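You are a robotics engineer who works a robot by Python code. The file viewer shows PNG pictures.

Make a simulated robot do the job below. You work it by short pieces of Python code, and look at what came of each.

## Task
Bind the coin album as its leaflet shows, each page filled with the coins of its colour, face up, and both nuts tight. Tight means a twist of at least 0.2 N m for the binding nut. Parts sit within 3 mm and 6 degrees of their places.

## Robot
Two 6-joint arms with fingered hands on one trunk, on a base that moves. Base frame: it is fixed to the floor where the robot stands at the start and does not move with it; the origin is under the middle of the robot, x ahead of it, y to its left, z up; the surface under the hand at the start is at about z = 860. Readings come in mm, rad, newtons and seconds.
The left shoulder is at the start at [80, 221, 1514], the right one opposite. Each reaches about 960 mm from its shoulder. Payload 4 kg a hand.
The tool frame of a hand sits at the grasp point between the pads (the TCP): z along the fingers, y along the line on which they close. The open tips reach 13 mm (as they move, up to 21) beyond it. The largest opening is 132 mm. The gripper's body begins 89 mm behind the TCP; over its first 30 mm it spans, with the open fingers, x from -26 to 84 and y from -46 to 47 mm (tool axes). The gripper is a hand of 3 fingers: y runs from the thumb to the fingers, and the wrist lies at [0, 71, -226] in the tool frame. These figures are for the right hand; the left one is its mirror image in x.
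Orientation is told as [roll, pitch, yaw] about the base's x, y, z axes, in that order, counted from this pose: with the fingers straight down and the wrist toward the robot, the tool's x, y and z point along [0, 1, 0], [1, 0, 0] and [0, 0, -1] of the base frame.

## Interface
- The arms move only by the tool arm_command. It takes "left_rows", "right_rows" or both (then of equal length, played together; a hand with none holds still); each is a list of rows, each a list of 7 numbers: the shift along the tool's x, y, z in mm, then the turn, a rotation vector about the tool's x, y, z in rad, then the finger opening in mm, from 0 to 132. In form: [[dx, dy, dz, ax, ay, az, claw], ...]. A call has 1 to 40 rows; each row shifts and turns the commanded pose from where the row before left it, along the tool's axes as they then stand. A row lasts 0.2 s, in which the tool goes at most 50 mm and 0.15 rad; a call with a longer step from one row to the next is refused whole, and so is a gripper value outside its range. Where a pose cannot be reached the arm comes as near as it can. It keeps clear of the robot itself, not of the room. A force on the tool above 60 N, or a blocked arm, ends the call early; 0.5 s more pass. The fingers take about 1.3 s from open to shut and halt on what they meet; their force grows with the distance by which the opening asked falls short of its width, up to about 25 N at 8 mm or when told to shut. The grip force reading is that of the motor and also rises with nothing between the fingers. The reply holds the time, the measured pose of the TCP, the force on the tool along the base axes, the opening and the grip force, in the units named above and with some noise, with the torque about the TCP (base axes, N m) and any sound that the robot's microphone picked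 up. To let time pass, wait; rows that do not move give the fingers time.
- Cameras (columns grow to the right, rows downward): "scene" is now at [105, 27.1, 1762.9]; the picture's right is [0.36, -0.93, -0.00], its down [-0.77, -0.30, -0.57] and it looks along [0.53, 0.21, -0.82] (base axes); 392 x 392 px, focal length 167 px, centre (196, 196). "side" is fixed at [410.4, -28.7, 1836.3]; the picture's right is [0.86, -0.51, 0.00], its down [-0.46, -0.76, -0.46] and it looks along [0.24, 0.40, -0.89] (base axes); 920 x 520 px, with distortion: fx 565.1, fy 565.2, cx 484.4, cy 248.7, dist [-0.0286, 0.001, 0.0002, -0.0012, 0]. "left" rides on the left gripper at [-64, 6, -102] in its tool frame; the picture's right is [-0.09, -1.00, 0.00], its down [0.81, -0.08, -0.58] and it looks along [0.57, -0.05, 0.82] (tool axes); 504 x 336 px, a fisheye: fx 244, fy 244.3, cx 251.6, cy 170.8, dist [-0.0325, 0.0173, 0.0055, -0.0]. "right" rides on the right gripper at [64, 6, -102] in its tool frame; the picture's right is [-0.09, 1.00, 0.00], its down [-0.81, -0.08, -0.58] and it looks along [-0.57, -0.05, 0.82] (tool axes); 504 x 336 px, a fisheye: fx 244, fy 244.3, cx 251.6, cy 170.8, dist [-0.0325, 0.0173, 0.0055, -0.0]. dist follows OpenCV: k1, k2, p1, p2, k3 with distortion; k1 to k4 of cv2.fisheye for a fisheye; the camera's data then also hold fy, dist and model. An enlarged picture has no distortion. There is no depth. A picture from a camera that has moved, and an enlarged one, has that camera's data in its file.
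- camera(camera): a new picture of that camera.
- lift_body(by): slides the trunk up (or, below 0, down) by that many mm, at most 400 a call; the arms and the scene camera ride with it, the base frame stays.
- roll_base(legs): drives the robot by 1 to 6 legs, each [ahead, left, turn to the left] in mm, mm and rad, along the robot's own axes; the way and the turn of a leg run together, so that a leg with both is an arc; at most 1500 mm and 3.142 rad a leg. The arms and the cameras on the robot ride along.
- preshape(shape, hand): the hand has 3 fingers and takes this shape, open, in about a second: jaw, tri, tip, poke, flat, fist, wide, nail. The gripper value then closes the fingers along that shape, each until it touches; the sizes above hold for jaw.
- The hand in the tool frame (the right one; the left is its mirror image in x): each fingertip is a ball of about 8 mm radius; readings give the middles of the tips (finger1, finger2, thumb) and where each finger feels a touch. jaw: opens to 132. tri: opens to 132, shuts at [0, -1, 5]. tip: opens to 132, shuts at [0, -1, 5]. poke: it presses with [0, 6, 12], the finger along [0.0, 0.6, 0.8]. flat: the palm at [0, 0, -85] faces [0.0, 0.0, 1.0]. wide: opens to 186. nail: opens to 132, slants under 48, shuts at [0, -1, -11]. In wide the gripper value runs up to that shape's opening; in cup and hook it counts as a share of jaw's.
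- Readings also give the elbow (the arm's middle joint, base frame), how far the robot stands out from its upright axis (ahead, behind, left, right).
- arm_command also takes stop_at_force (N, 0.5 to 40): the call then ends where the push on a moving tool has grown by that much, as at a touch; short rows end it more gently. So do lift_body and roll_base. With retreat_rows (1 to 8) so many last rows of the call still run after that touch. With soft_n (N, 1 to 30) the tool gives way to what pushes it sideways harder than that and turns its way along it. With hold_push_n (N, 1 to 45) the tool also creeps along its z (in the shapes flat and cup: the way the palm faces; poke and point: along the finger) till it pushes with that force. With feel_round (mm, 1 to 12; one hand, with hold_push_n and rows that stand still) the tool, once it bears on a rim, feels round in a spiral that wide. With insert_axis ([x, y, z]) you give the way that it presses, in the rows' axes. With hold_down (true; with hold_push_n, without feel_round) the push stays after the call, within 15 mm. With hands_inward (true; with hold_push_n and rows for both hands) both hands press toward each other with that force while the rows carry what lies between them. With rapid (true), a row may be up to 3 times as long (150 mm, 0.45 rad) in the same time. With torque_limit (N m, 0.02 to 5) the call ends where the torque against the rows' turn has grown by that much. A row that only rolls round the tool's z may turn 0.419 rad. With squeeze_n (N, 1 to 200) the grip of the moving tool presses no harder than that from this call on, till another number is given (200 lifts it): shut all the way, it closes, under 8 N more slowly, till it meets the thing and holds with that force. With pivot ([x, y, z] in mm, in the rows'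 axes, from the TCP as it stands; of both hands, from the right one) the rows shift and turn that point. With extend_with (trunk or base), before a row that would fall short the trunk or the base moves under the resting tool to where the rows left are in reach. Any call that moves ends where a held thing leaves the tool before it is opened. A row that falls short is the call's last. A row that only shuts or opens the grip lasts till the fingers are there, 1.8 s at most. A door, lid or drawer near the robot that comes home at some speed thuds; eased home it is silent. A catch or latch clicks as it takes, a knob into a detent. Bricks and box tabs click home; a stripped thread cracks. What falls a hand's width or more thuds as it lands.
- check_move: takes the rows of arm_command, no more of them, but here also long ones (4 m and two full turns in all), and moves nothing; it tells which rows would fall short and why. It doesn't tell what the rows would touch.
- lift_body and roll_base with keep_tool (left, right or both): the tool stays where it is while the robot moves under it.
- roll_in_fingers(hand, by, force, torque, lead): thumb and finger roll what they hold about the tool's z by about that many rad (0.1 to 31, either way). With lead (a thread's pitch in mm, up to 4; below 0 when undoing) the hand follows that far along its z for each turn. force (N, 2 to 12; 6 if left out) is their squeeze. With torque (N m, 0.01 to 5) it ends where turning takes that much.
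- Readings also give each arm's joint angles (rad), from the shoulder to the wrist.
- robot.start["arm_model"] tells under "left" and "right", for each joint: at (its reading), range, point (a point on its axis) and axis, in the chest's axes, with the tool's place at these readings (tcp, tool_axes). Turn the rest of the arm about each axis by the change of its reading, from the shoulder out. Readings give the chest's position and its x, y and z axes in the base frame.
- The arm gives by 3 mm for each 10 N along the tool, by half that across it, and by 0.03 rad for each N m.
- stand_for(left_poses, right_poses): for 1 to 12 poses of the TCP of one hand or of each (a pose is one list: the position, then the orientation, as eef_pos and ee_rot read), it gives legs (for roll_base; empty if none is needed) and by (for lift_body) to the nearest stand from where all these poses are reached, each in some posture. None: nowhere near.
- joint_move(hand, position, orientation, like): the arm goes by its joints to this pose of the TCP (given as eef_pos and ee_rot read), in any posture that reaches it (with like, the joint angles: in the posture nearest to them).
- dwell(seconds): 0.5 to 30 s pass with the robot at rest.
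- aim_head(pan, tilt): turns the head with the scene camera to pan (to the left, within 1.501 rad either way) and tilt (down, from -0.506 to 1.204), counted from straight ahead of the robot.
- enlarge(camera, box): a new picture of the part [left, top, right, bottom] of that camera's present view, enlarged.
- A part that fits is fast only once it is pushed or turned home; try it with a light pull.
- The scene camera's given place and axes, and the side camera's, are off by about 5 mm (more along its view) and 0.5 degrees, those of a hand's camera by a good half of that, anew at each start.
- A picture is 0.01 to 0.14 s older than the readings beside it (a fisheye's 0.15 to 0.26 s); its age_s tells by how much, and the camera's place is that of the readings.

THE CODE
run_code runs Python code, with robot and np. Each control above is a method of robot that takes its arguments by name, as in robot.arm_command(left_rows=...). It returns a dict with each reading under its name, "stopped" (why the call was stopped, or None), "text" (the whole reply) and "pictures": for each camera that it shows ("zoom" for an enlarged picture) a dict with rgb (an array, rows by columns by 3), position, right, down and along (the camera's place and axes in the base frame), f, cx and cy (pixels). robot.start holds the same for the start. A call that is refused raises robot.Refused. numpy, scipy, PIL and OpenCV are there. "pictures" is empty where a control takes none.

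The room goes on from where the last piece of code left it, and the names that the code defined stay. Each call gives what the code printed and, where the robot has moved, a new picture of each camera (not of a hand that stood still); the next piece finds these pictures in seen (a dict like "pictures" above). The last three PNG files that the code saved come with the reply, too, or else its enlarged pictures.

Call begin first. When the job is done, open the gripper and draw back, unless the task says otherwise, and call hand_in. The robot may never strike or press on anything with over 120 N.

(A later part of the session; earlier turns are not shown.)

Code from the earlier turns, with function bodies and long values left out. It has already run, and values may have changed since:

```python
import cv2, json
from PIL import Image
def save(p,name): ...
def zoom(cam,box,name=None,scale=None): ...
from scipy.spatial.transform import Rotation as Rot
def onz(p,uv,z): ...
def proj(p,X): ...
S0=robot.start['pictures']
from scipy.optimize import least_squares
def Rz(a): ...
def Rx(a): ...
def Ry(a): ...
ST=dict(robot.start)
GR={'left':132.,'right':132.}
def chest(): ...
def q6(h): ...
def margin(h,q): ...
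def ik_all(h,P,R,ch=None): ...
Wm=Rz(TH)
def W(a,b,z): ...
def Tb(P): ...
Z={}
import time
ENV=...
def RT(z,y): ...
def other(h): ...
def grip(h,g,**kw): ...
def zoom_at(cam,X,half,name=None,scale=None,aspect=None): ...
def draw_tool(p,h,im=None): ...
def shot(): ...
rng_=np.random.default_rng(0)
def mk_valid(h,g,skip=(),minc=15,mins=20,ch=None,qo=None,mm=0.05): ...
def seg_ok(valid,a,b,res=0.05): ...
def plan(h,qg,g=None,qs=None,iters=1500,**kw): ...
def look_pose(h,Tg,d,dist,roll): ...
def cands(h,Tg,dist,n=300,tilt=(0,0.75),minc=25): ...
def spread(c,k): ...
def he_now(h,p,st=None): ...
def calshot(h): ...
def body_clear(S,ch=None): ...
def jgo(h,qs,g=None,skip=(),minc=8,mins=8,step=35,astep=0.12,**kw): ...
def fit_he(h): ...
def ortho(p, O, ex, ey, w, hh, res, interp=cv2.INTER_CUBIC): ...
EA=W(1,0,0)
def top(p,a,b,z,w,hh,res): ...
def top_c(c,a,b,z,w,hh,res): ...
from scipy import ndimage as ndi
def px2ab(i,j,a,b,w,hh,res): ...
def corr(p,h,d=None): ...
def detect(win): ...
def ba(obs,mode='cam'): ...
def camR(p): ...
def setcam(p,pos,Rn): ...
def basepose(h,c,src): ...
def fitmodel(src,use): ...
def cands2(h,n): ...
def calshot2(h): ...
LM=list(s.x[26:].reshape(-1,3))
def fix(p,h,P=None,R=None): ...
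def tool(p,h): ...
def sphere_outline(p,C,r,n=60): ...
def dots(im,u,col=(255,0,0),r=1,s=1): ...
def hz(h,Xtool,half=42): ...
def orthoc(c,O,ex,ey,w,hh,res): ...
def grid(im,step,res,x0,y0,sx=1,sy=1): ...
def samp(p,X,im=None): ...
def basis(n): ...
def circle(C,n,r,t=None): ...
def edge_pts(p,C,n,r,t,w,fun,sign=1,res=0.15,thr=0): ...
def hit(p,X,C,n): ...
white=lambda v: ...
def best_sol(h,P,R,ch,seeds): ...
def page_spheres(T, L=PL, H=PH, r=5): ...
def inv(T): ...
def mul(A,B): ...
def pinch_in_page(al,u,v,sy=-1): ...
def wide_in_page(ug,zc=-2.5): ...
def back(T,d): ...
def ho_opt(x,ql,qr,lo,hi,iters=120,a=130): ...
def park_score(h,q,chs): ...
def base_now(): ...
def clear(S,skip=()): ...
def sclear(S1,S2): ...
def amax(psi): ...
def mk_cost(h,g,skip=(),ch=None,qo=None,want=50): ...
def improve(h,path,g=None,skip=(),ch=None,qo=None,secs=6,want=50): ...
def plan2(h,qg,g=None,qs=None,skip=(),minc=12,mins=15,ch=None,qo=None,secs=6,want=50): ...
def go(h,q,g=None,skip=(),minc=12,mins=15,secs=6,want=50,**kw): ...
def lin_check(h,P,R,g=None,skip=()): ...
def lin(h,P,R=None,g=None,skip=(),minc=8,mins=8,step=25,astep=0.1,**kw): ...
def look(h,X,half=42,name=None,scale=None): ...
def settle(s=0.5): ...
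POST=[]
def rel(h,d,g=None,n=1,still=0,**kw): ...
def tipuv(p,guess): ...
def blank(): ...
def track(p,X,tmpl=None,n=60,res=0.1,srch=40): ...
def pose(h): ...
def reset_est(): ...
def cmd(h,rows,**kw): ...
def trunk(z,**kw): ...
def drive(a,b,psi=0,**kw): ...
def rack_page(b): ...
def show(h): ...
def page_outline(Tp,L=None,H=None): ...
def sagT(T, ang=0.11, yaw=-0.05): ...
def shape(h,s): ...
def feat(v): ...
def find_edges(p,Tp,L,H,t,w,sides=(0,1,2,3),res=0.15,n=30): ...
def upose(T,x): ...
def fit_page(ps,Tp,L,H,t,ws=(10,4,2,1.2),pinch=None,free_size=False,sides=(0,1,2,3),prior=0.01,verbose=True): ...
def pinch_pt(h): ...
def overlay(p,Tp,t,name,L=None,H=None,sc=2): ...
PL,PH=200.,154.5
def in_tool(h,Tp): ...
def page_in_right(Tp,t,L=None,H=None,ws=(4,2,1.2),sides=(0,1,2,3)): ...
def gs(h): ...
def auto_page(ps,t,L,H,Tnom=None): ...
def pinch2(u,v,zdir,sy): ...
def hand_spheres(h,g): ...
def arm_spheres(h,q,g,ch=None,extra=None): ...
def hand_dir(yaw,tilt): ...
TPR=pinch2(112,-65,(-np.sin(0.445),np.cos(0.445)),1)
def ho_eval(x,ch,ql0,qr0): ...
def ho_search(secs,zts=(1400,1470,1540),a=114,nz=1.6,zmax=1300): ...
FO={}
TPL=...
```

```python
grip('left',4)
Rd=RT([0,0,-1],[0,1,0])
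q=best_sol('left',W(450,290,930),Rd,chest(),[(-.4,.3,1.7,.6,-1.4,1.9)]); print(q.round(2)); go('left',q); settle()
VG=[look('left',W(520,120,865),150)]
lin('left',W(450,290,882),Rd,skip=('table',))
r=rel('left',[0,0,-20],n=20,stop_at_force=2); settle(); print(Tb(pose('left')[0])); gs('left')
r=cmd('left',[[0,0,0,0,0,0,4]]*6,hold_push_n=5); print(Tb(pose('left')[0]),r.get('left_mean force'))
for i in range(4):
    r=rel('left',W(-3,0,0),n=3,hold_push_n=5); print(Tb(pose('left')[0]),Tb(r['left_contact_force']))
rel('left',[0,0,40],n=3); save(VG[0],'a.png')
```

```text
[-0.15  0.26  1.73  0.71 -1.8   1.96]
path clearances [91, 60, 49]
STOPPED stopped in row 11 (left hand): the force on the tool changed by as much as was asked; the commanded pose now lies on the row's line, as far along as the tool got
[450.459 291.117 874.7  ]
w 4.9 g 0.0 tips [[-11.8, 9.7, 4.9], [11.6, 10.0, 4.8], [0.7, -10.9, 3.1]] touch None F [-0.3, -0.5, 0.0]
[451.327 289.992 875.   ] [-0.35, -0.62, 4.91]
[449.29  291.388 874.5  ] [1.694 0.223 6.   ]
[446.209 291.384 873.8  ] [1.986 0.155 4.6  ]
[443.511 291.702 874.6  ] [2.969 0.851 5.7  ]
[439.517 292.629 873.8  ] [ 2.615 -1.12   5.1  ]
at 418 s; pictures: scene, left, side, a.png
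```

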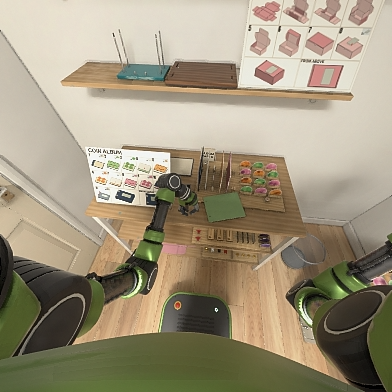

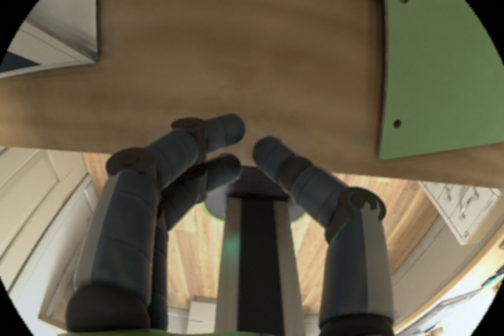

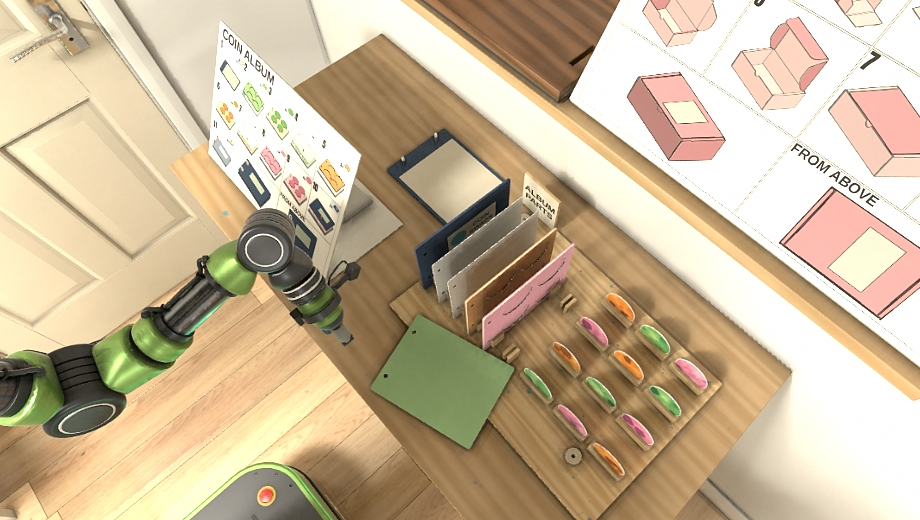

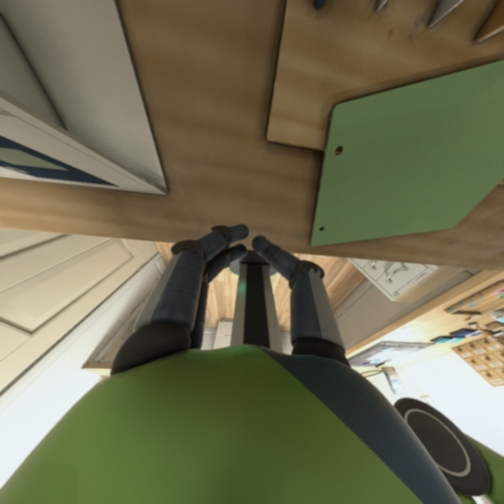

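```python
shape('left','poke'); print(ST['left_width'],ST['left_fingertips']); GR['left']=ST['left_width'] if False else 132.
settle(); zoom_at('side',pose('left')[0]+[0,0,40],110,'a.png'); save(look('left',pose('left')[0],120),'b.png'); show('left')
```

```text
0.0 [[-12.0, 13.1, -20.4], [11.8, 13.6, -21.1], [0.4, 25.8, -12.9]]
left_eef_pos: [362.1, 383.6, 914.0]
left_ee_rot: [-0.003, -0.001, 1.798]
left_contact_force: [-0.9, -0.3, -0.2]
left_mean force: [0.3, 0.37, 0.63]
left_wrist_torque: [-0.01, 0.01, 0.05]
left_width: 0.0
left_gripper_force: 0.0
left_fingertips: [[-12.1, 14.4, -21.5], [11.5, 14.0, -21.9], [0.2, 25.6, -13.8]]
left_joint angles: [-0.155, 0.215, 0.0, 1.752, 0.705, -1.773, 1.939]
at 420 s; pictures: scene, left, side, a.png, b.png
```

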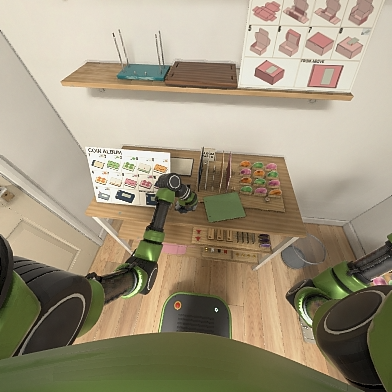

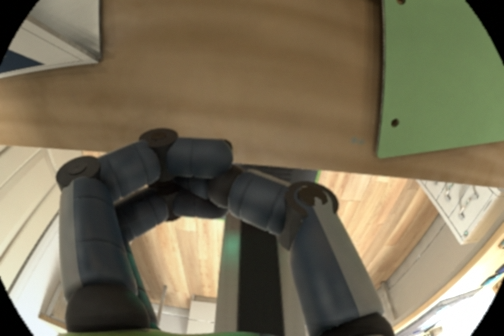

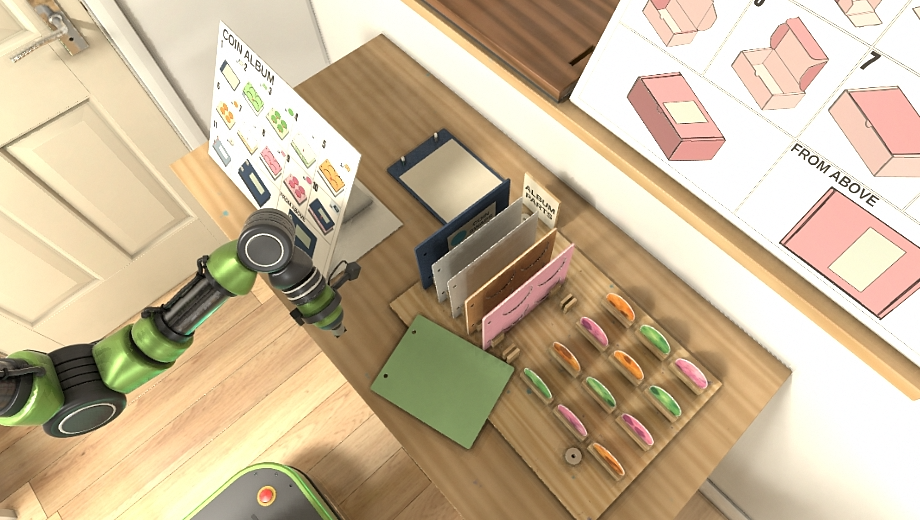

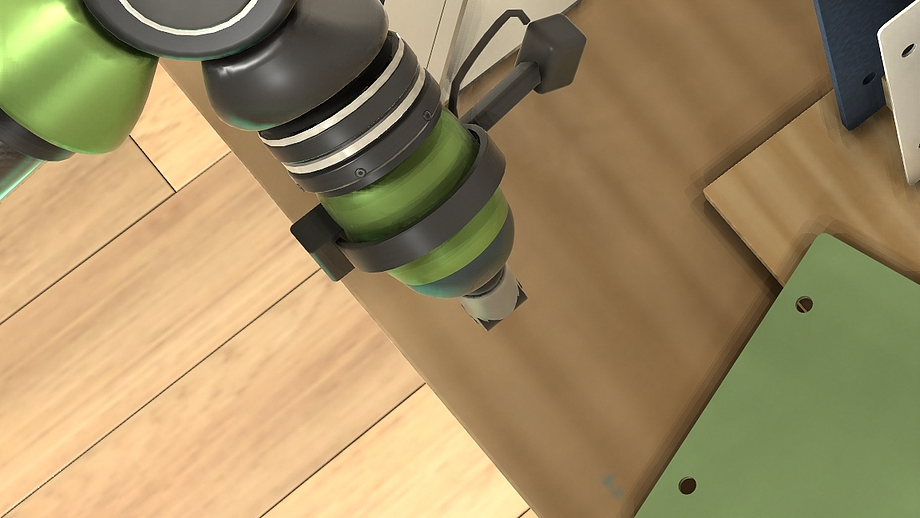

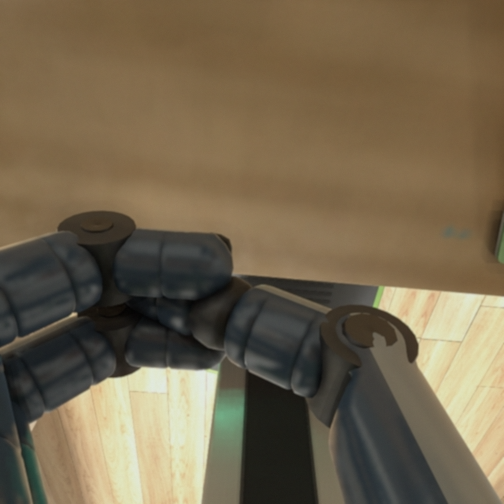

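```python
shape('left','jaw'); settle(); print(ST['left_width'],ST['left_fingertips'])
shape('left','poke'); settle(); print(ST['left_width'],ST['left_fingertips'])
save(look('left',pose('left')[0],120),'b.png')
```

```text
131.4 [[-12.3, 74.3, 4.6], [12.4, 73.9, 5.2], [-0.2, -74.6, 4.2]]
0.0 [[-11.3, 13.2, -22.1], [11.4, 14.0, -21.3], [-0.2, 25.8, -14.6]]
at 423 s; pictures: scene, side, b.png
```

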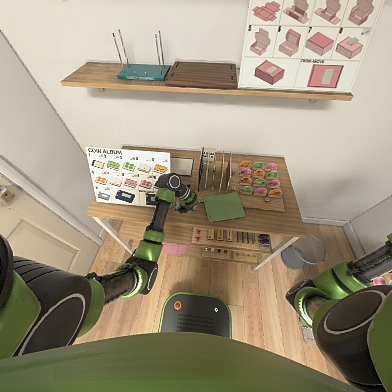

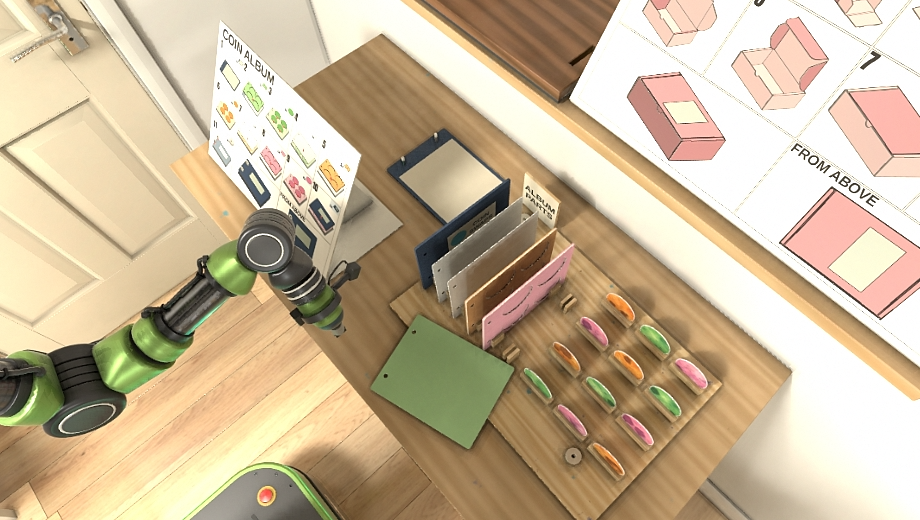

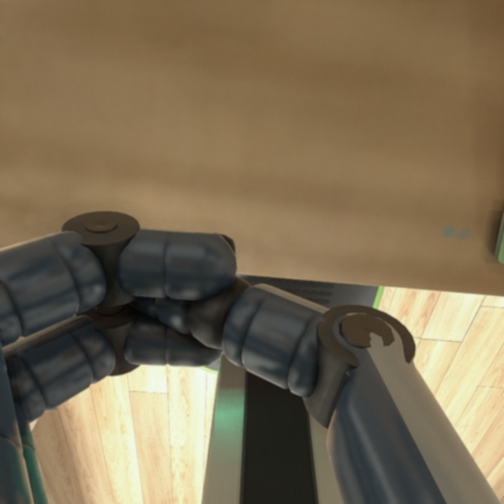

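```python
shape('left','jaw'); grip('left',110)
lin('left',W(450,300,882),Rd,skip=('table',))
r=rel('left',[0,0,-20],n=20,stop_at_force=2); settle(); print(Tb(pose('left')[0])); gs('left')
r=cmd('left',[[0,0,0,0,0,0,110]]*6,hold_push_n=5); print(Tb(pose('left')[0]),r.get('left_mean force'))
for i in range(5):
    r=rel('left',W(-3,0,0),n=3,hold_push_n=5); print(Tb(pose('left')[0]),Tb(r['left_contact_force']))
gs('left')
rel('left',[0,0,45],n=3); blank()
```

```text
STOPPED stopped in row 10 (left hand): the force on the tool changed by as much as was asked; the commanded pose now lies on the row's line, as far along as the tool got
[449.12  299.948 873.9  ]
w 110.2 g 0.0 tips [[-11.9, 63.5, 5.2], [12.5, 62.7, 5.4], [0.7, -63.9, 3.8]] touch [None, [12.5, 66.5, 13.0], None] F [0.2, -0.3, 1.0]
[450.013 300.254 873.3  ] [0.13, -0.42, 4.01]
[446.692 300.101 872.6  ] [1.837 0.395 5.7  ]
[444.474 300.718 872.8  ] [ 1.004 -0.541  5.1  ]
[441.355 300.107 872.3  ] [1.56  0.973 5.   ]
[438.536 299.016 873.   ] [1.792 0.2   5.6  ]
[434.909 299.755 873.3  ] [1.47  0.583 5.   ]
w 111.3 g 0.1 tips [[-11.9, 63.5, 5.2], [12.5, 62.4, 4.8], [0.6, -64.2, 5.0]] touch [[-8.4, 67.2, 13.5], [14.0, 67.3, 13.1], [1.1, -65.9, 13.0]] F [1.3, 0.9, 5.0]
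at 438 s; pictures: scene, left, side, z.png
```

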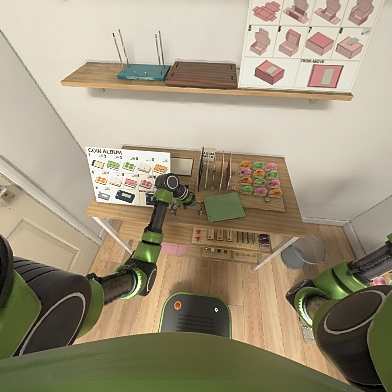

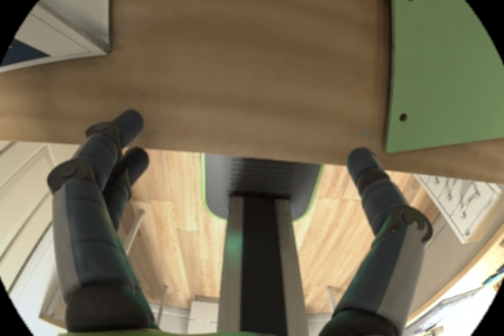

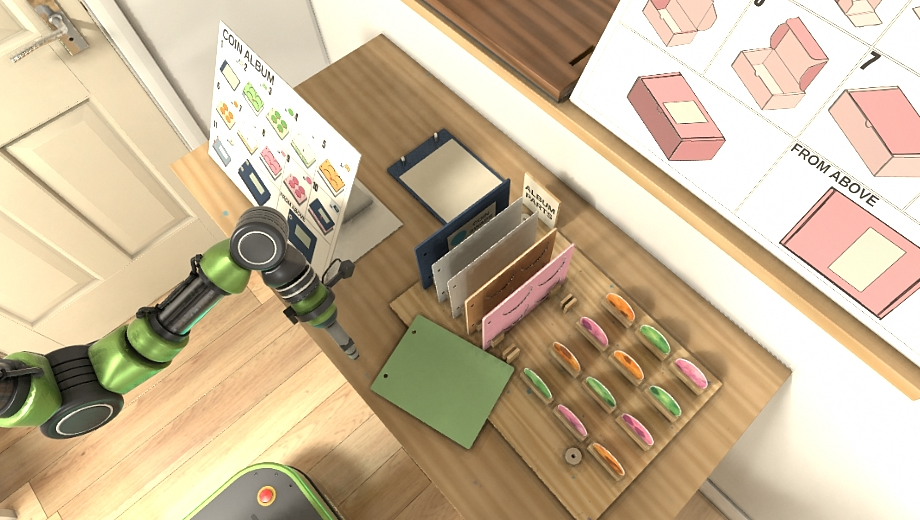

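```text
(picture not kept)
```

```python
ENV['table']=([393,-310,0],[990,880,860])
rel('left',[0,0,15],n=1); lin('left',W(470,240,930),Rd,skip=('table',)); shape('left','wide')
print(lin('left',W(478,240,878),Rd,skip=('table',),minc=5))
r=rel('left',[0,0,-20],n=20,stop_at_force=2); settle(); print(Tb(pose('left')[0])); gs('left')
r=cmd('left',[[0,0,0,0,0,0,186]]*6,hold_push_n=3); print(Tb(pose('left')[0]),r.get('left_mean force'))
for i in range(3):
    r=rel('left',W(-5,0,0),n=3,hold_push_n=3); print(Tb(pose('left')[0]),Tb(r['left_contact_force']))
gs('left'); zoom('side',[340,280,560,480],'a.png')
```

```text
((30.0, 'rack'), 350.9, 0.32)
STOPPED stopped in row 20 (left hand): the force on the tool changed by as much as was asked; the commanded pose now lies on the row's line, as far along as the tool got
[477.267 239.419 862.   ]
w 184.2 g 0.1 tips [[-12.1, 101.5, -12.8], [11.5, 101.0, -11.7], [-0.4, -102.2, -13.8]] touch [None, None, [-0.6, -102.6, -6.5]] F [0.2, 0.0, 2.4]
[477.702 239.524 860.6  ] [0.46, -0.47, 2.42]
[474.442 240.075 859.8  ] [0.563 1.101 2.   ]
[467.306 238.959 859.4  ] [0.847 0.111 2.   ]
[465.403 239.606 858.9  ] [0.727 0.037 2.   ]
w 185.4 g 0.0 tips [[-12.1, 101.5, -12.8], [11.5, 101.0, -11.7], [0.3, -103.7, -15.6]] touch [None, None, [-1.3, -104.6, -7.7]] F [0.7, 0.2, 2.0]
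at 452 s; pictures: scene, left, side, a.png
```

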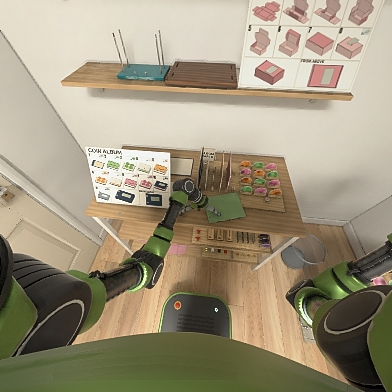

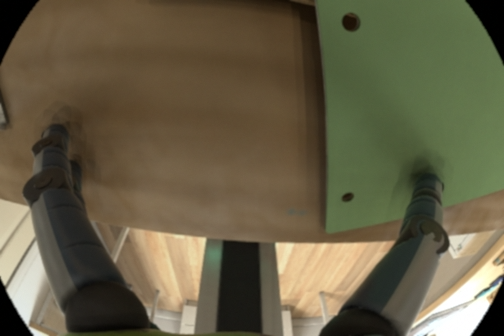

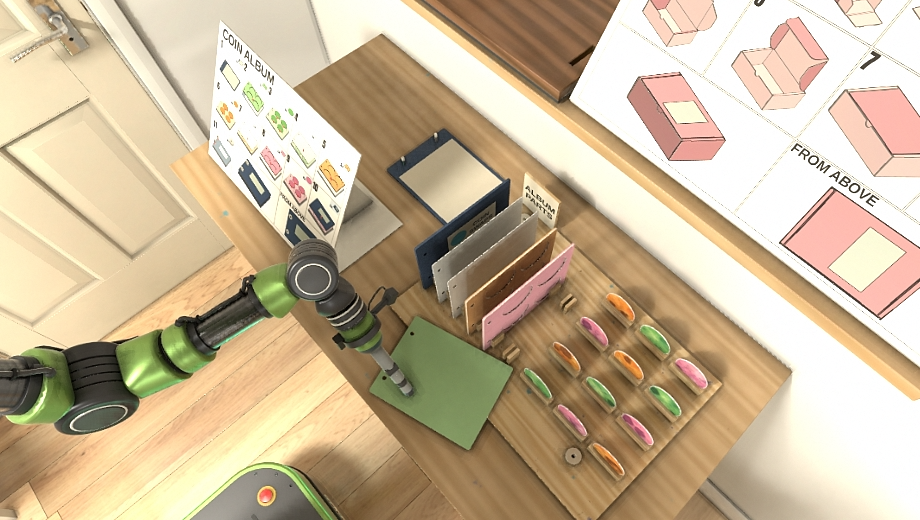

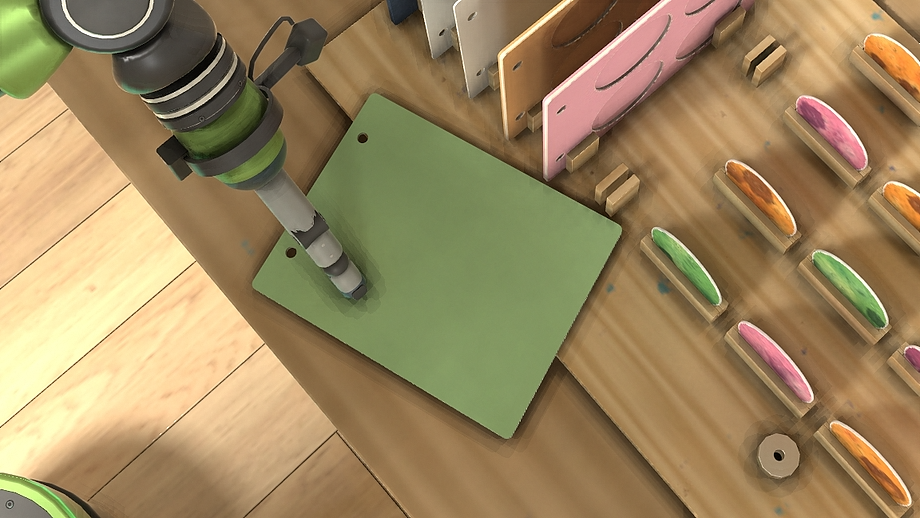

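```python
def mf(h,s=2):
    r=settle(s); return Tb(np.array(r[h+'_mean force']))
def corner_px():
    p=zoom('side',[360,370,400,400]); g=p['rgb'].astype(int); m=(g[...,1]>g[...,0]+5); yy,xx=np.nonzero(m); i=xx.argmin(); return Tb(onz(p,[xx[i],yy[i]],863))[0].round(1)
print(mf('left'),corner_px())
for dz in (1.5,1.5,1.5):
    rel('left',[0,0,-dz],n=2); rel('left',W(-5,0,0),n=4); print(Tb(pose('left')[0]),mf('left'),corner_px()); gs('left')
blank()
```

```text
[ 0.521 -0.85   3.46 ] [414.8 187.6 863. ]
[458.728 238.927 857.716] [ 0.202 -0.899  4.48 ] [411.  186.8 863. ]
w 185.4 g 0.0 tips [[-12.1, 101.5, -12.8], [11.5, 101.0, -11.7], [0.2, -103.3, -15.5]] touch [None, None, [-1.5, -103.0, -8.2]] F [0.0, -0.8, 3.3]
[454.209 239.151 857.301] [ 2.073 -0.399  5.32 ] [408.4 186.5 863. ]
w 185.7 g 0.1 tips [[-12.1, 101.5, -12.8], [11.5, 101.0, -11.7], [-0.4, -102.1, -14.8]] touch [None, None, [0.0, -102.8, -8.0]] F [1.5, 1.1, 4.8]
[449.364 239.034 856.398] [2.232 0.283 6.24 ] [401.2 183.  863. ]
w 185.9 g 0.1 tips [[-11.5, 102.7, -13.1], [12.7, 102.5, -13.5], [-0.4, -102.1, -14.8]] touch [None, None, [0.1, -103.2, -8.2]] F [2.3, -2.0, 7.1]
at 466 s; pictures: scene, left, side, z.png
```

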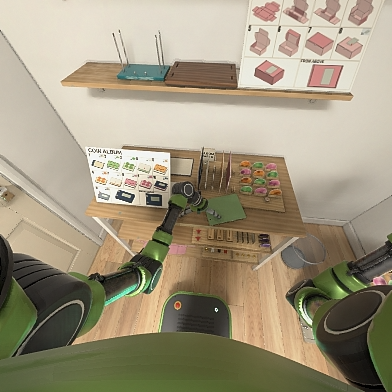

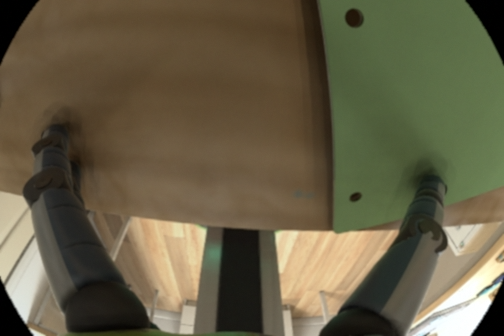

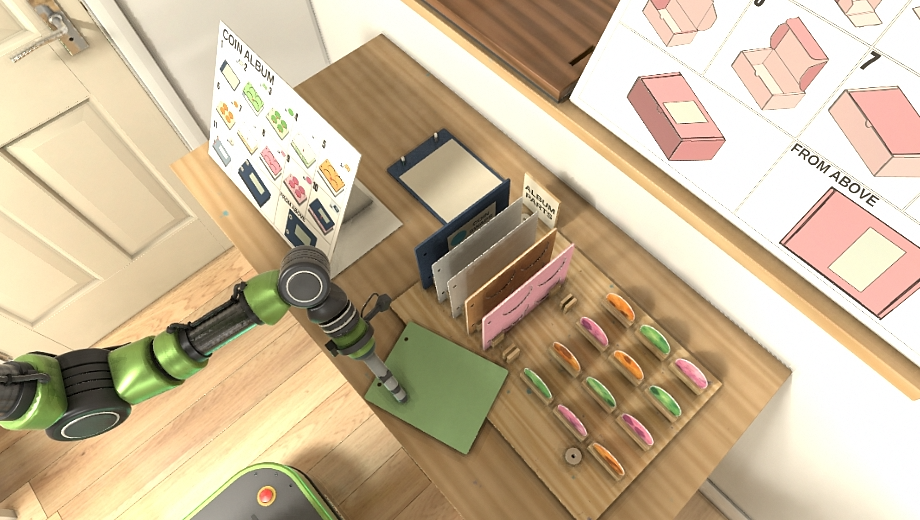

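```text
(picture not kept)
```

```python
rel('left',[0,0,15],n=2); rel('left',W(36,8,0),n=3)
r=rel('left',[0,0,-20],n=20,stop_at_force=4); settle(); print(Tb(pose('left')[0]),mf('left',1))
cmd('left',[[0,0,0,0,0,0,186]]*4,hold_push_n=6)
for i in range(3):
    r=rel('left',W(-17,0,0),n=8,hold_push_n=6); print(Tb(pose('left')[0]),mf('left',1)); gs('left')
rel('left',[0,0,15],n=5); rel('left',[0,0,45],n=3); settle()
VG=fix(robot.camera(camera='left')['pictures']['left'],'left'); Z['s4']=zoom('side',[330,290,550,490],'a.png')
```

```text
STOPPED stopped in row 11 (left hand): the force on the tool changed by as much as was asked; the commanded pose now lies on the row's line, as far along as the tool got
[484.316 248.563 862.3  ] [0.217 0.052 0.58 ]
[470.93  248.384 859.6  ] [2.289 0.352 5.   ]
w 185.8 g 0.1 tips [[-11.5, 102.7, -13.1], [12.0, 102.5, -12.1], [0.7, -103.2, -14.7]] touch [None, None, [-0.2, -103.4, -8.0]] F [2.3, 0.8, 5.3]
[452.662 247.079 858.2  ] [2.603 0.731 6.32 ]
w 185.4 g 0.0 tips [[-11.5, 102.7, -13.1], [12.0, 102.5, -12.1], [0.4, -102.8, -15.0]] touch [None, None, [0.0, -103.1, -8.2]] F [2.5, 1.1, 7.4]
[436.382 247.264 857.2  ] [2.158 1.07  6.22 ]
w 186.2 g 0.1 tips [[-11.5, 102.7, -13.1], [11.8, 103.2, -13.1], [-0.1, -103.3, -14.5]] touch [[-10.6, 103.2, -5.1], None, [0.1, -103.4, -8.2]] F [0.9, 1.0, 5.5]
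at 486 s; pictures: scene, left, side, a.png
```

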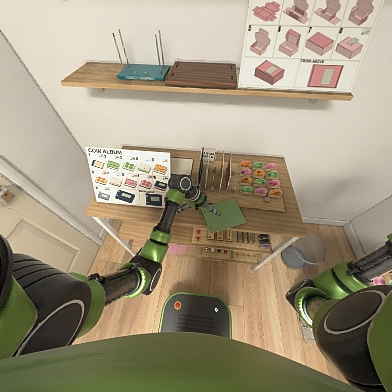

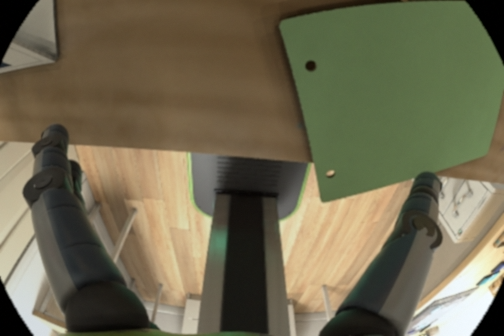

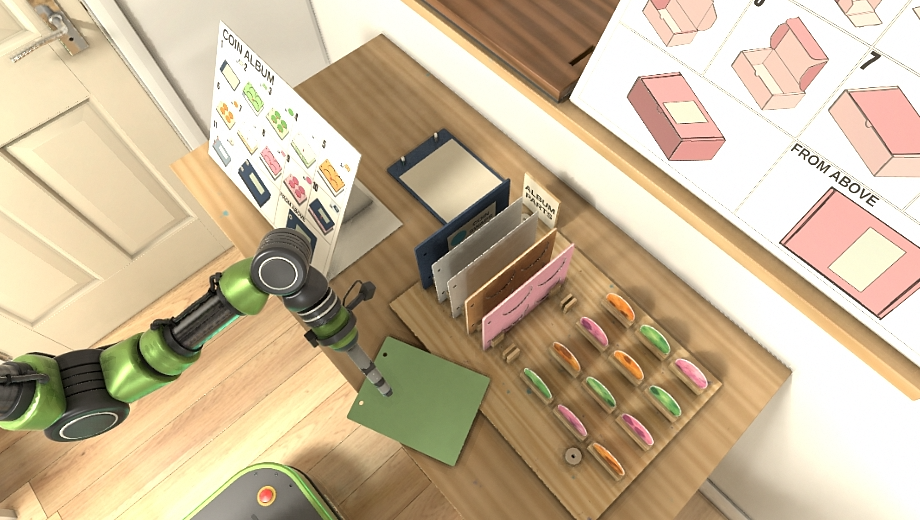

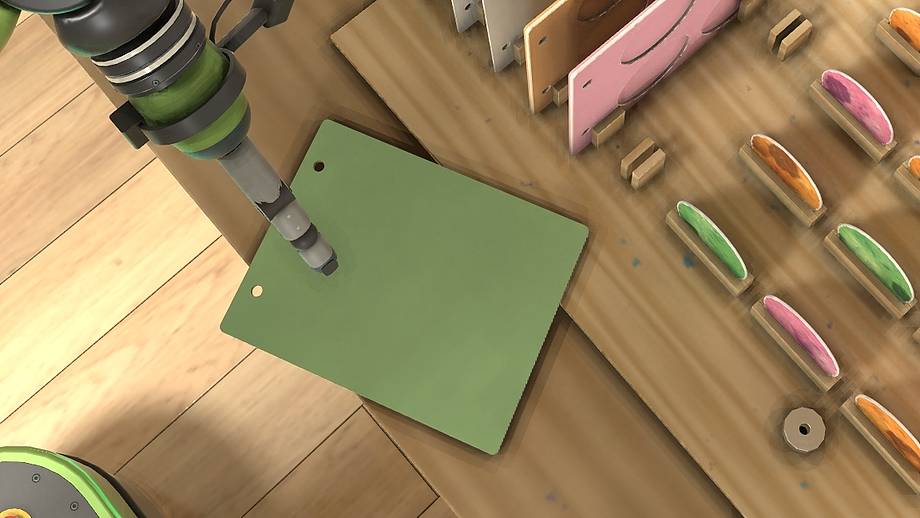

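```python
SIDE0=S0['side']; DS=np.zeros(6)
def sfix(p,d=None):
    d=DS if d is None else d; Rc=camR(SIDE0); return setcam(p,SIDE0['position']+Rc@d[:3],Rc@Rot.from_rotvec(d[3:]/1000).as_matrix())
def slook(X,half=45):
    u=proj(sfix(SIDE0),X)[0]; hx=half*920/520; x=np.clip(u[0],hx,920-hx);y=np.clip(u[1],half,520-half)
    return sfix(zoom('side',[int(x-hx),int(y-half),int(x+hx),int(y+half)]))
so=[]; ims=[]
for L in LM:
    p=slook(W(*L)); n=100;res=0.3; o=top(p,*L,n,n,res).astype(float)+5
    f=np.log(o[...,2]/o[...,0]); f=ndi.gaussian_filter(f,2)-ndi.gaussian_filter(f,14); yy,xx=np.mgrid[:n,:n]; m=np.hypot(xx-n/2,yy-n/2)<11/res
    j,i=np.unravel_index(np.argmax(f*m),f.shape); pk=f[j,i]; lab,_=ndi.label(f>pk*0.45); mm=lab==lab[j,i]; w=(f-pk*0.45)*mm
    ab=px2ab((w*xx).sum()/w.sum(),(w*yy).sum()/w.sum(),L[0],L[1],n,n,res); print(ab-L[:2],pk.round(2)); so.append((p,W(*L),proj(p,W(*ab,L[2]))[0])); ims.append(cv2.resize(o.astype(np.uint8),(200,200)))
pp=slook((POST[0]+POST[1])/2); im=cv2.resize(pp['rgb'],None,fx=1.4,fy=1.4,interpolation=cv2.INTER_CUBIC); dots(im,proj(pp,POST),s=1.4,r=2)
Image.fromarray(np.hstack(ims)).save('a.png'); Image.fromarray(im).save('b.png'); print(pp['f'],proj(pp,POST)*1.4)
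```

```text
[-2.111  0.426] 0.47
[-2.316  0.214] 0.46
[-2.74   0.417] 0.44
[-2.29  -5.051] 0.26
[-2.402  0.155] 0.28
3230.9 [[511.819 467.624]
 [780.57  276.232]]
at 486 s; pictures: a.png, b.png
```

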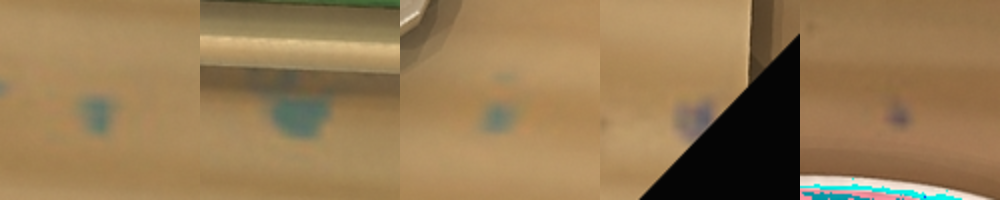

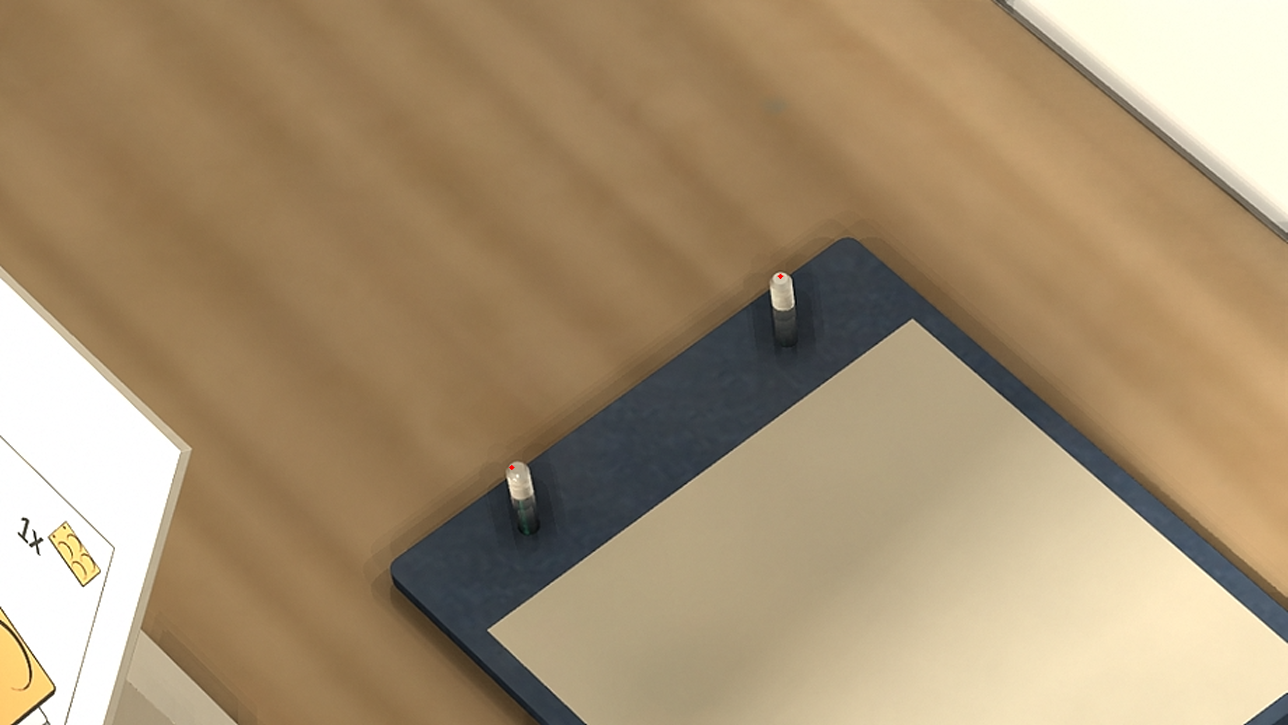

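```python
so=[s_ for i,s_ in enumerate(so) if i!=3]+[(pp,POST[0],np.array([517.5,468.5])/1.4),(pp,POST[1],np.array([781,279])/1.4)]
s=least_squares(lambda d:np.r_[np.concatenate([(proj(sfix(p,d),X)[0]-u)*1100/p['f'] for p,X,u in so]),d*0.1],np.zeros(6)); DS=s.x; print(DS,s.fun[:-6].round(2))
c=onz(sfix(Z['s4']),[[218,328],[497,456],[590,228],[326,117]],[864][0]); print(Tb(c))
u=c[1]-c[0]; u/=np.linalg.norm(u); n=np.array([0,0,-1.])+EA*0.06; n-=u*(n@u); n/=np.linalg.norm(n); Rp=np.stack([u,np.cross(n,u),n],1)
Tp=((c[0]+c[3])/2,Rp)
pl=[look('left',Tp[0]+Tp[1]@[60,20,0],110)]; ps=[slook(Tp[0]+Tp[1]@[100,0,0],80)]
Tp,_,_=fit_page(pl+ps,Tp,PL,PH,-3.7,ws=(6,3,1.5)); overlay(pl[0],Tp,-3.7,'a.png',sc=1.5); overlay(ps[0],Tp,-3.7,'b.png',sc=1)
print(Tb(Tp[0]+np.array([[0,77,0],[200,77,0],[200,-77,0],[0,-77,0]])@Tp[1].T))
```

```text
[ 1.541 -0.482 -0.15   0.502 -1.042 -4.466] [ 0.18 -0.01  0.16 -0.16 -0.08 -0.09 -0.09  0.18 -0.83  0.14  0.66 -0.03]
[[358.723 176.042 864.   ]
 [437.46   -8.248 864.   ]
 [580.207  55.08  864.   ]
 [501.225 239.217 864.   ]]
fit n 186 inl 127 med 0.22 L,H 200.0 154.5
[[358.352 175.927 860.125]
 [437.354  -7.795 857.966]
 [578.44   52.73  870.111]
 [499.438 236.452 872.271]]
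at 486 s; pictures: a.png, b.png
```

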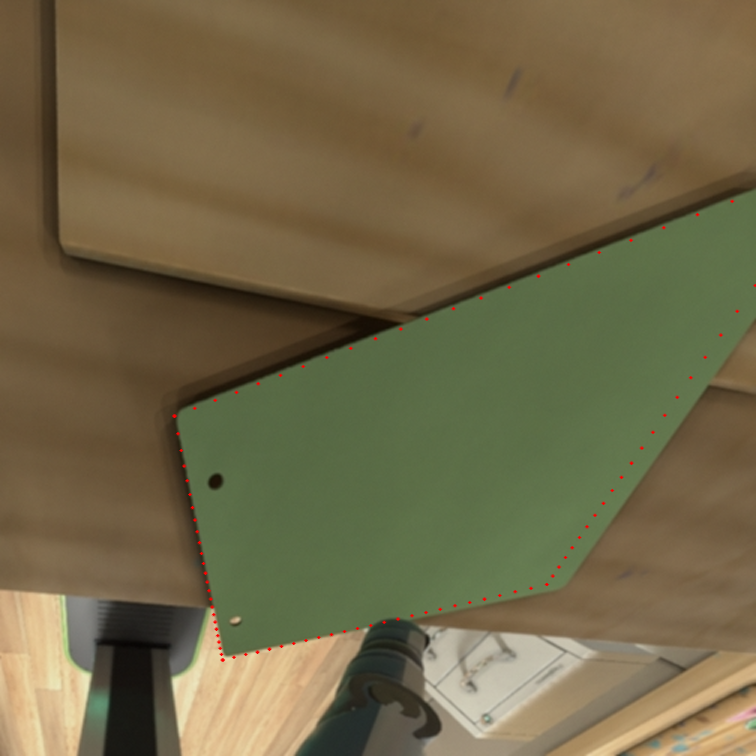

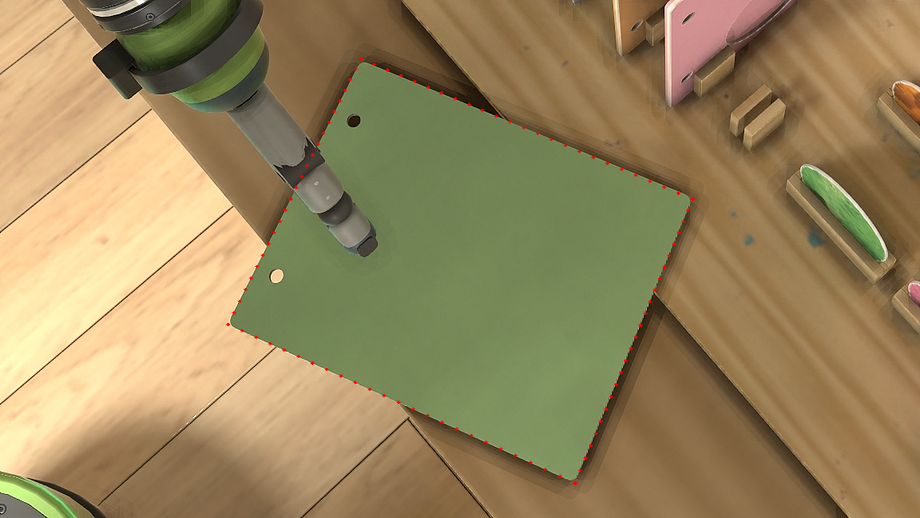

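```python
lin('left',W(492,222,885),Rd,skip=('table',),minc=5)
r=rel('left',[0,0,-30],n=25,stop_at_force=4); settle(); print(Tb(pose('left')[0]))
cmd('left',[[0,0,0,0,0,0,186]]*4,hold_push_n=5)
for i in range(3):
    r=rel('left',W(-15,0,0),n=8,hold_push_n=5); print(Tb(pose('left')[0]),mf('left',1)); gs('left')
rel('left',[0,0,15],n=5); rel('left',[0,0,60],n=3); shape('left','jaw'); grip('left',30); settle()
Z['s4']=sfix(zoom('side',[310,300,530,500],'a.png'))
```

```text
STOPPED stopped in row 22 (left hand): the force on the tool changed by as much as was asked; the commanded pose now lies on the row's line, as far along as the tool got
[491.328 219.937 861.7  ]
[477.56  220.771 860.3  ] [ 0.542 -1.512  5.13 ]
w 185.5 g 0.0 tips [[-11.5, 102.7, -13.1], [12.3, 101.2, -12.4], [-0.2, -102.5, -15.4]] touch [None, None, [0.5, -102.6, -8.1]] F [1.4, -0.5, 5.1]
[461.4  221.03 859.7 ] [1.231 0.084 3.07 ]
w 185.5 g 0.0 tips [[-11.5, 102.7, -13.1], [12.3, 101.2, -12.4], [0.2, -103.5, -16.2]] touch [None, None, [0.2, -104.4, -8.1]] F [1.1, 0.8, 2.9]
[447.585 220.335 857.8  ] [ 1.928 -0.807  5.45 ]
w 185.4 g 0.0 tips [[-11.5, 102.7, -13.1], [12.3, 101.2, -12.4], [0.6, -102.5, -15.3]] touch [None, None, [0.1, -103.3, -7.6]] F [1.5, -0.3, 5.8]
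at 510 s; pictures: scene, left, side, a.png
```

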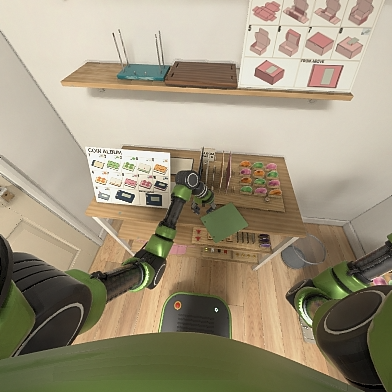

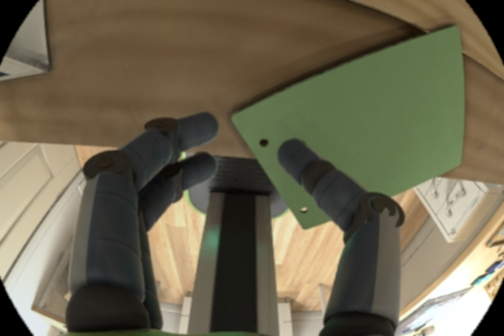

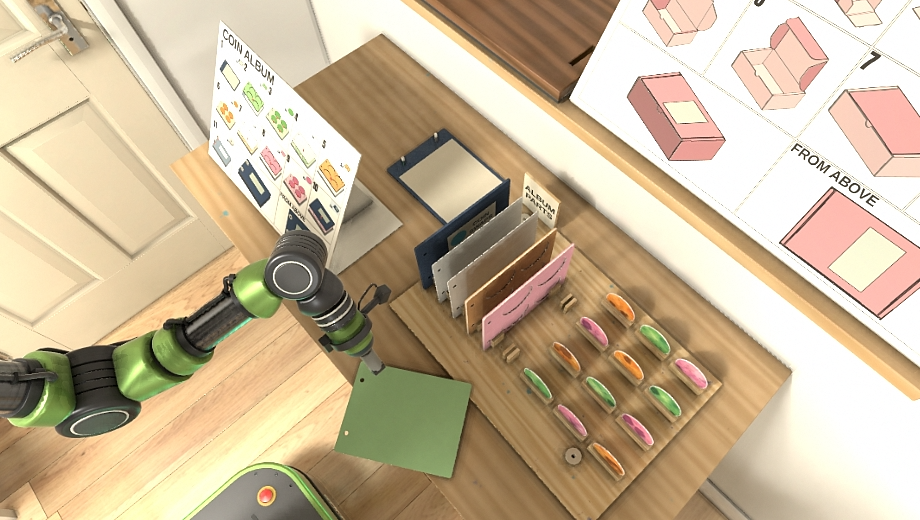

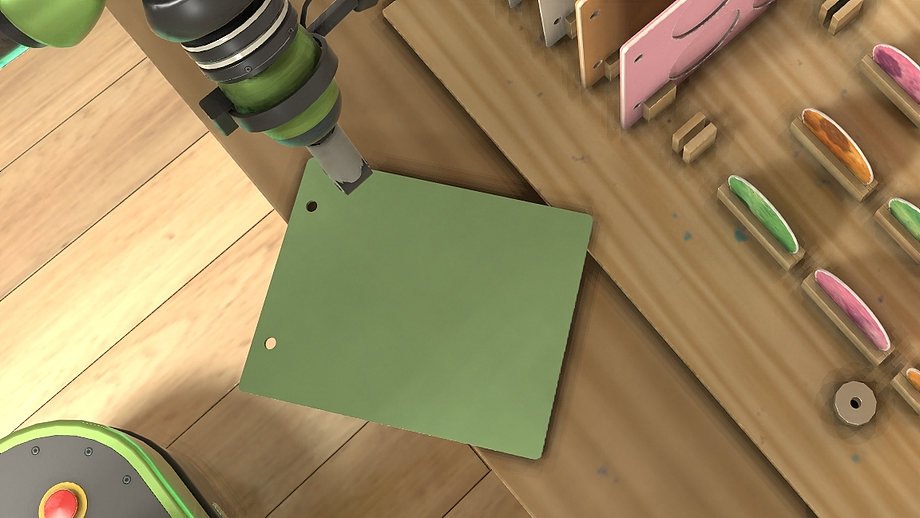

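```python
c=onz(Z['s4'],[[238,389],[541,461],[595,213],[306,156]],865)
for it in range(3):
    c=np.array([onz(Z['s4'],uv,863.7+0.061*(Tb(x)[0]-394))[0] for uv,x in zip([[238,389],[541,461],[595,213],[306,156]],c)])
print(Tb(c),Tb(c.mean(0)))
u=c[1]-c[0]+c[2]-c[3]; u/=np.linalg.norm(u); v=c[0]-c[3]+c[1]-c[2]; v-=u*(u@v); v/=np.linalg.norm(v); Rp=np.stack([u,v,np.cross(u,v)],1)
TG_=(c.mean(0)-u*100+Rp[:,2]*1.85,Rp); print('yaw',np.degrees(np.arctan2(*Tb(-v)[[1,0]])))
for uv in([100,65],[85,65],[16,61],[11.5,15]): print(uv,Tb(TG_[0]+Rp@[*uv,0]))
Tt=pinch2(85,65,(0.1,-1),-1); T=mul(TG_,Tt)
for P in(T[0],back(T,60)[0],T[0]+[0,0,50]):
    print([(q.round(1),round(margin('right',q),2),clear(arm_spheres('right',q,25)),round(body_clear(arm_spheres('right',q,25)))) for q in ik_all('right',P,T[1])[:2]])
```

```text
[[310.36  148.304 858.598]
 [421.55  -18.633 865.381]
 [550.855  69.603 873.268]
 [435.94  236.475 866.258]] [429.676 108.937 865.876]
yaw 34.210505809207035
[100, 65] [376.104  72.438 860.755]
[85, 65] [367.696  84.85  860.242]
[16, 61] [332.327 144.191 858.085]
[11.5, 15] [367.798 173.745 860.248]
[(array([ 0.1, -0.5,  1.8,  0.8, -0.6, -1.1]), 0.64, (15.4, 'table'), 55), (array([ 0.1, -0.5,  1.8, -2.3,  0.6,  2. ]), 0.56, (15.4, 'table'), 55)]
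[(array([ 0.4, -0.6,  1.8,  1. , -0.8, -1.5]), 0.54, (67.1, 'table'), 16), (array([ 0.4, -0.6,  1.8, -2.1,  0.8,  1.7]), 0.54, (67.1, 'table'), 15)]
[(array([ 0.1, -0.6,  2. ,  0.7, -0.7, -1. ]), 0.6, (28.7, 'table'), 54), (array([ 0.1, -0.6,  2. , -2.4,  0.7,  2.2]), 0.44, (28.7, 'table'), 54)]
at 510 s; pictures: none, as the robot has not moved
```

```python
ENV['green']=([300,-25,850],[555,240,876])
go('left',np.array([0.5,0.2,2.2,1.0,-1.4,1.3]))
grip('right',30)
Tpre=back(T,45); q=best_sol('right',*Tpre,chest(),[(.3,-.6,1.8,1,-.8,-1.4)]); 
print(go('right',q,minc=3,want=40)); settle(); 
print(lin('right',*T,skip=('green',),step=8,stop_at_force=2)); settle(); gs('right')
p=look('right',T[0],90); overlay(p,TG_,0,'a.png',sc=2)
```

```text
path clearances [45, 66, 44, 54]
Traceback (most recent call last):
  File "code81", line 6, in <module>
    print(go('right',q,minc=3,want=40)); settle();
          ~~^^^^^^^^^^^^^^^^^^^^^^^^^^
  File "code40", line 35, in go
    return jgo(h,plan2(h,q,g,skip=skip,minc=minc,mins=mins,secs=secs,want=want),g,skip,minc=minc-5,mins=mins-5,**kw)
                 ~~~~~^^^^^^^^^^^^^^^^^^^^^^^^^^^^^^^^^^^^^^^^^^^^^^^^^^^^^^^^^
  File "code40", line 29, in plan2
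    p=plan(h,qg,g,qs,skip=skip,minc=minc,mins=mins,ch=ch,qo=qo)
  File "code18", line 20, in plan
    if not valid(qg): raise Exception('goal invalid %s'%(clear(arm_spheres(h,qg,g,kw.get('ch'),EXTRA[h]),kw.get('skip',())),))
                      ^^^^^^^^^^^^^^^^^^^^^^^^^^^^^^^^^^^^^^^^^^^^^^^^^^^^^^^^^^^^^^^^^^^^^^^^^^^^^^^^^^^^^^^^^^^^^^^^^^^^^^^^
Exception: goal invalid (-3.6, 'green')
at 516 s; pictures: scene, right, left, side
```

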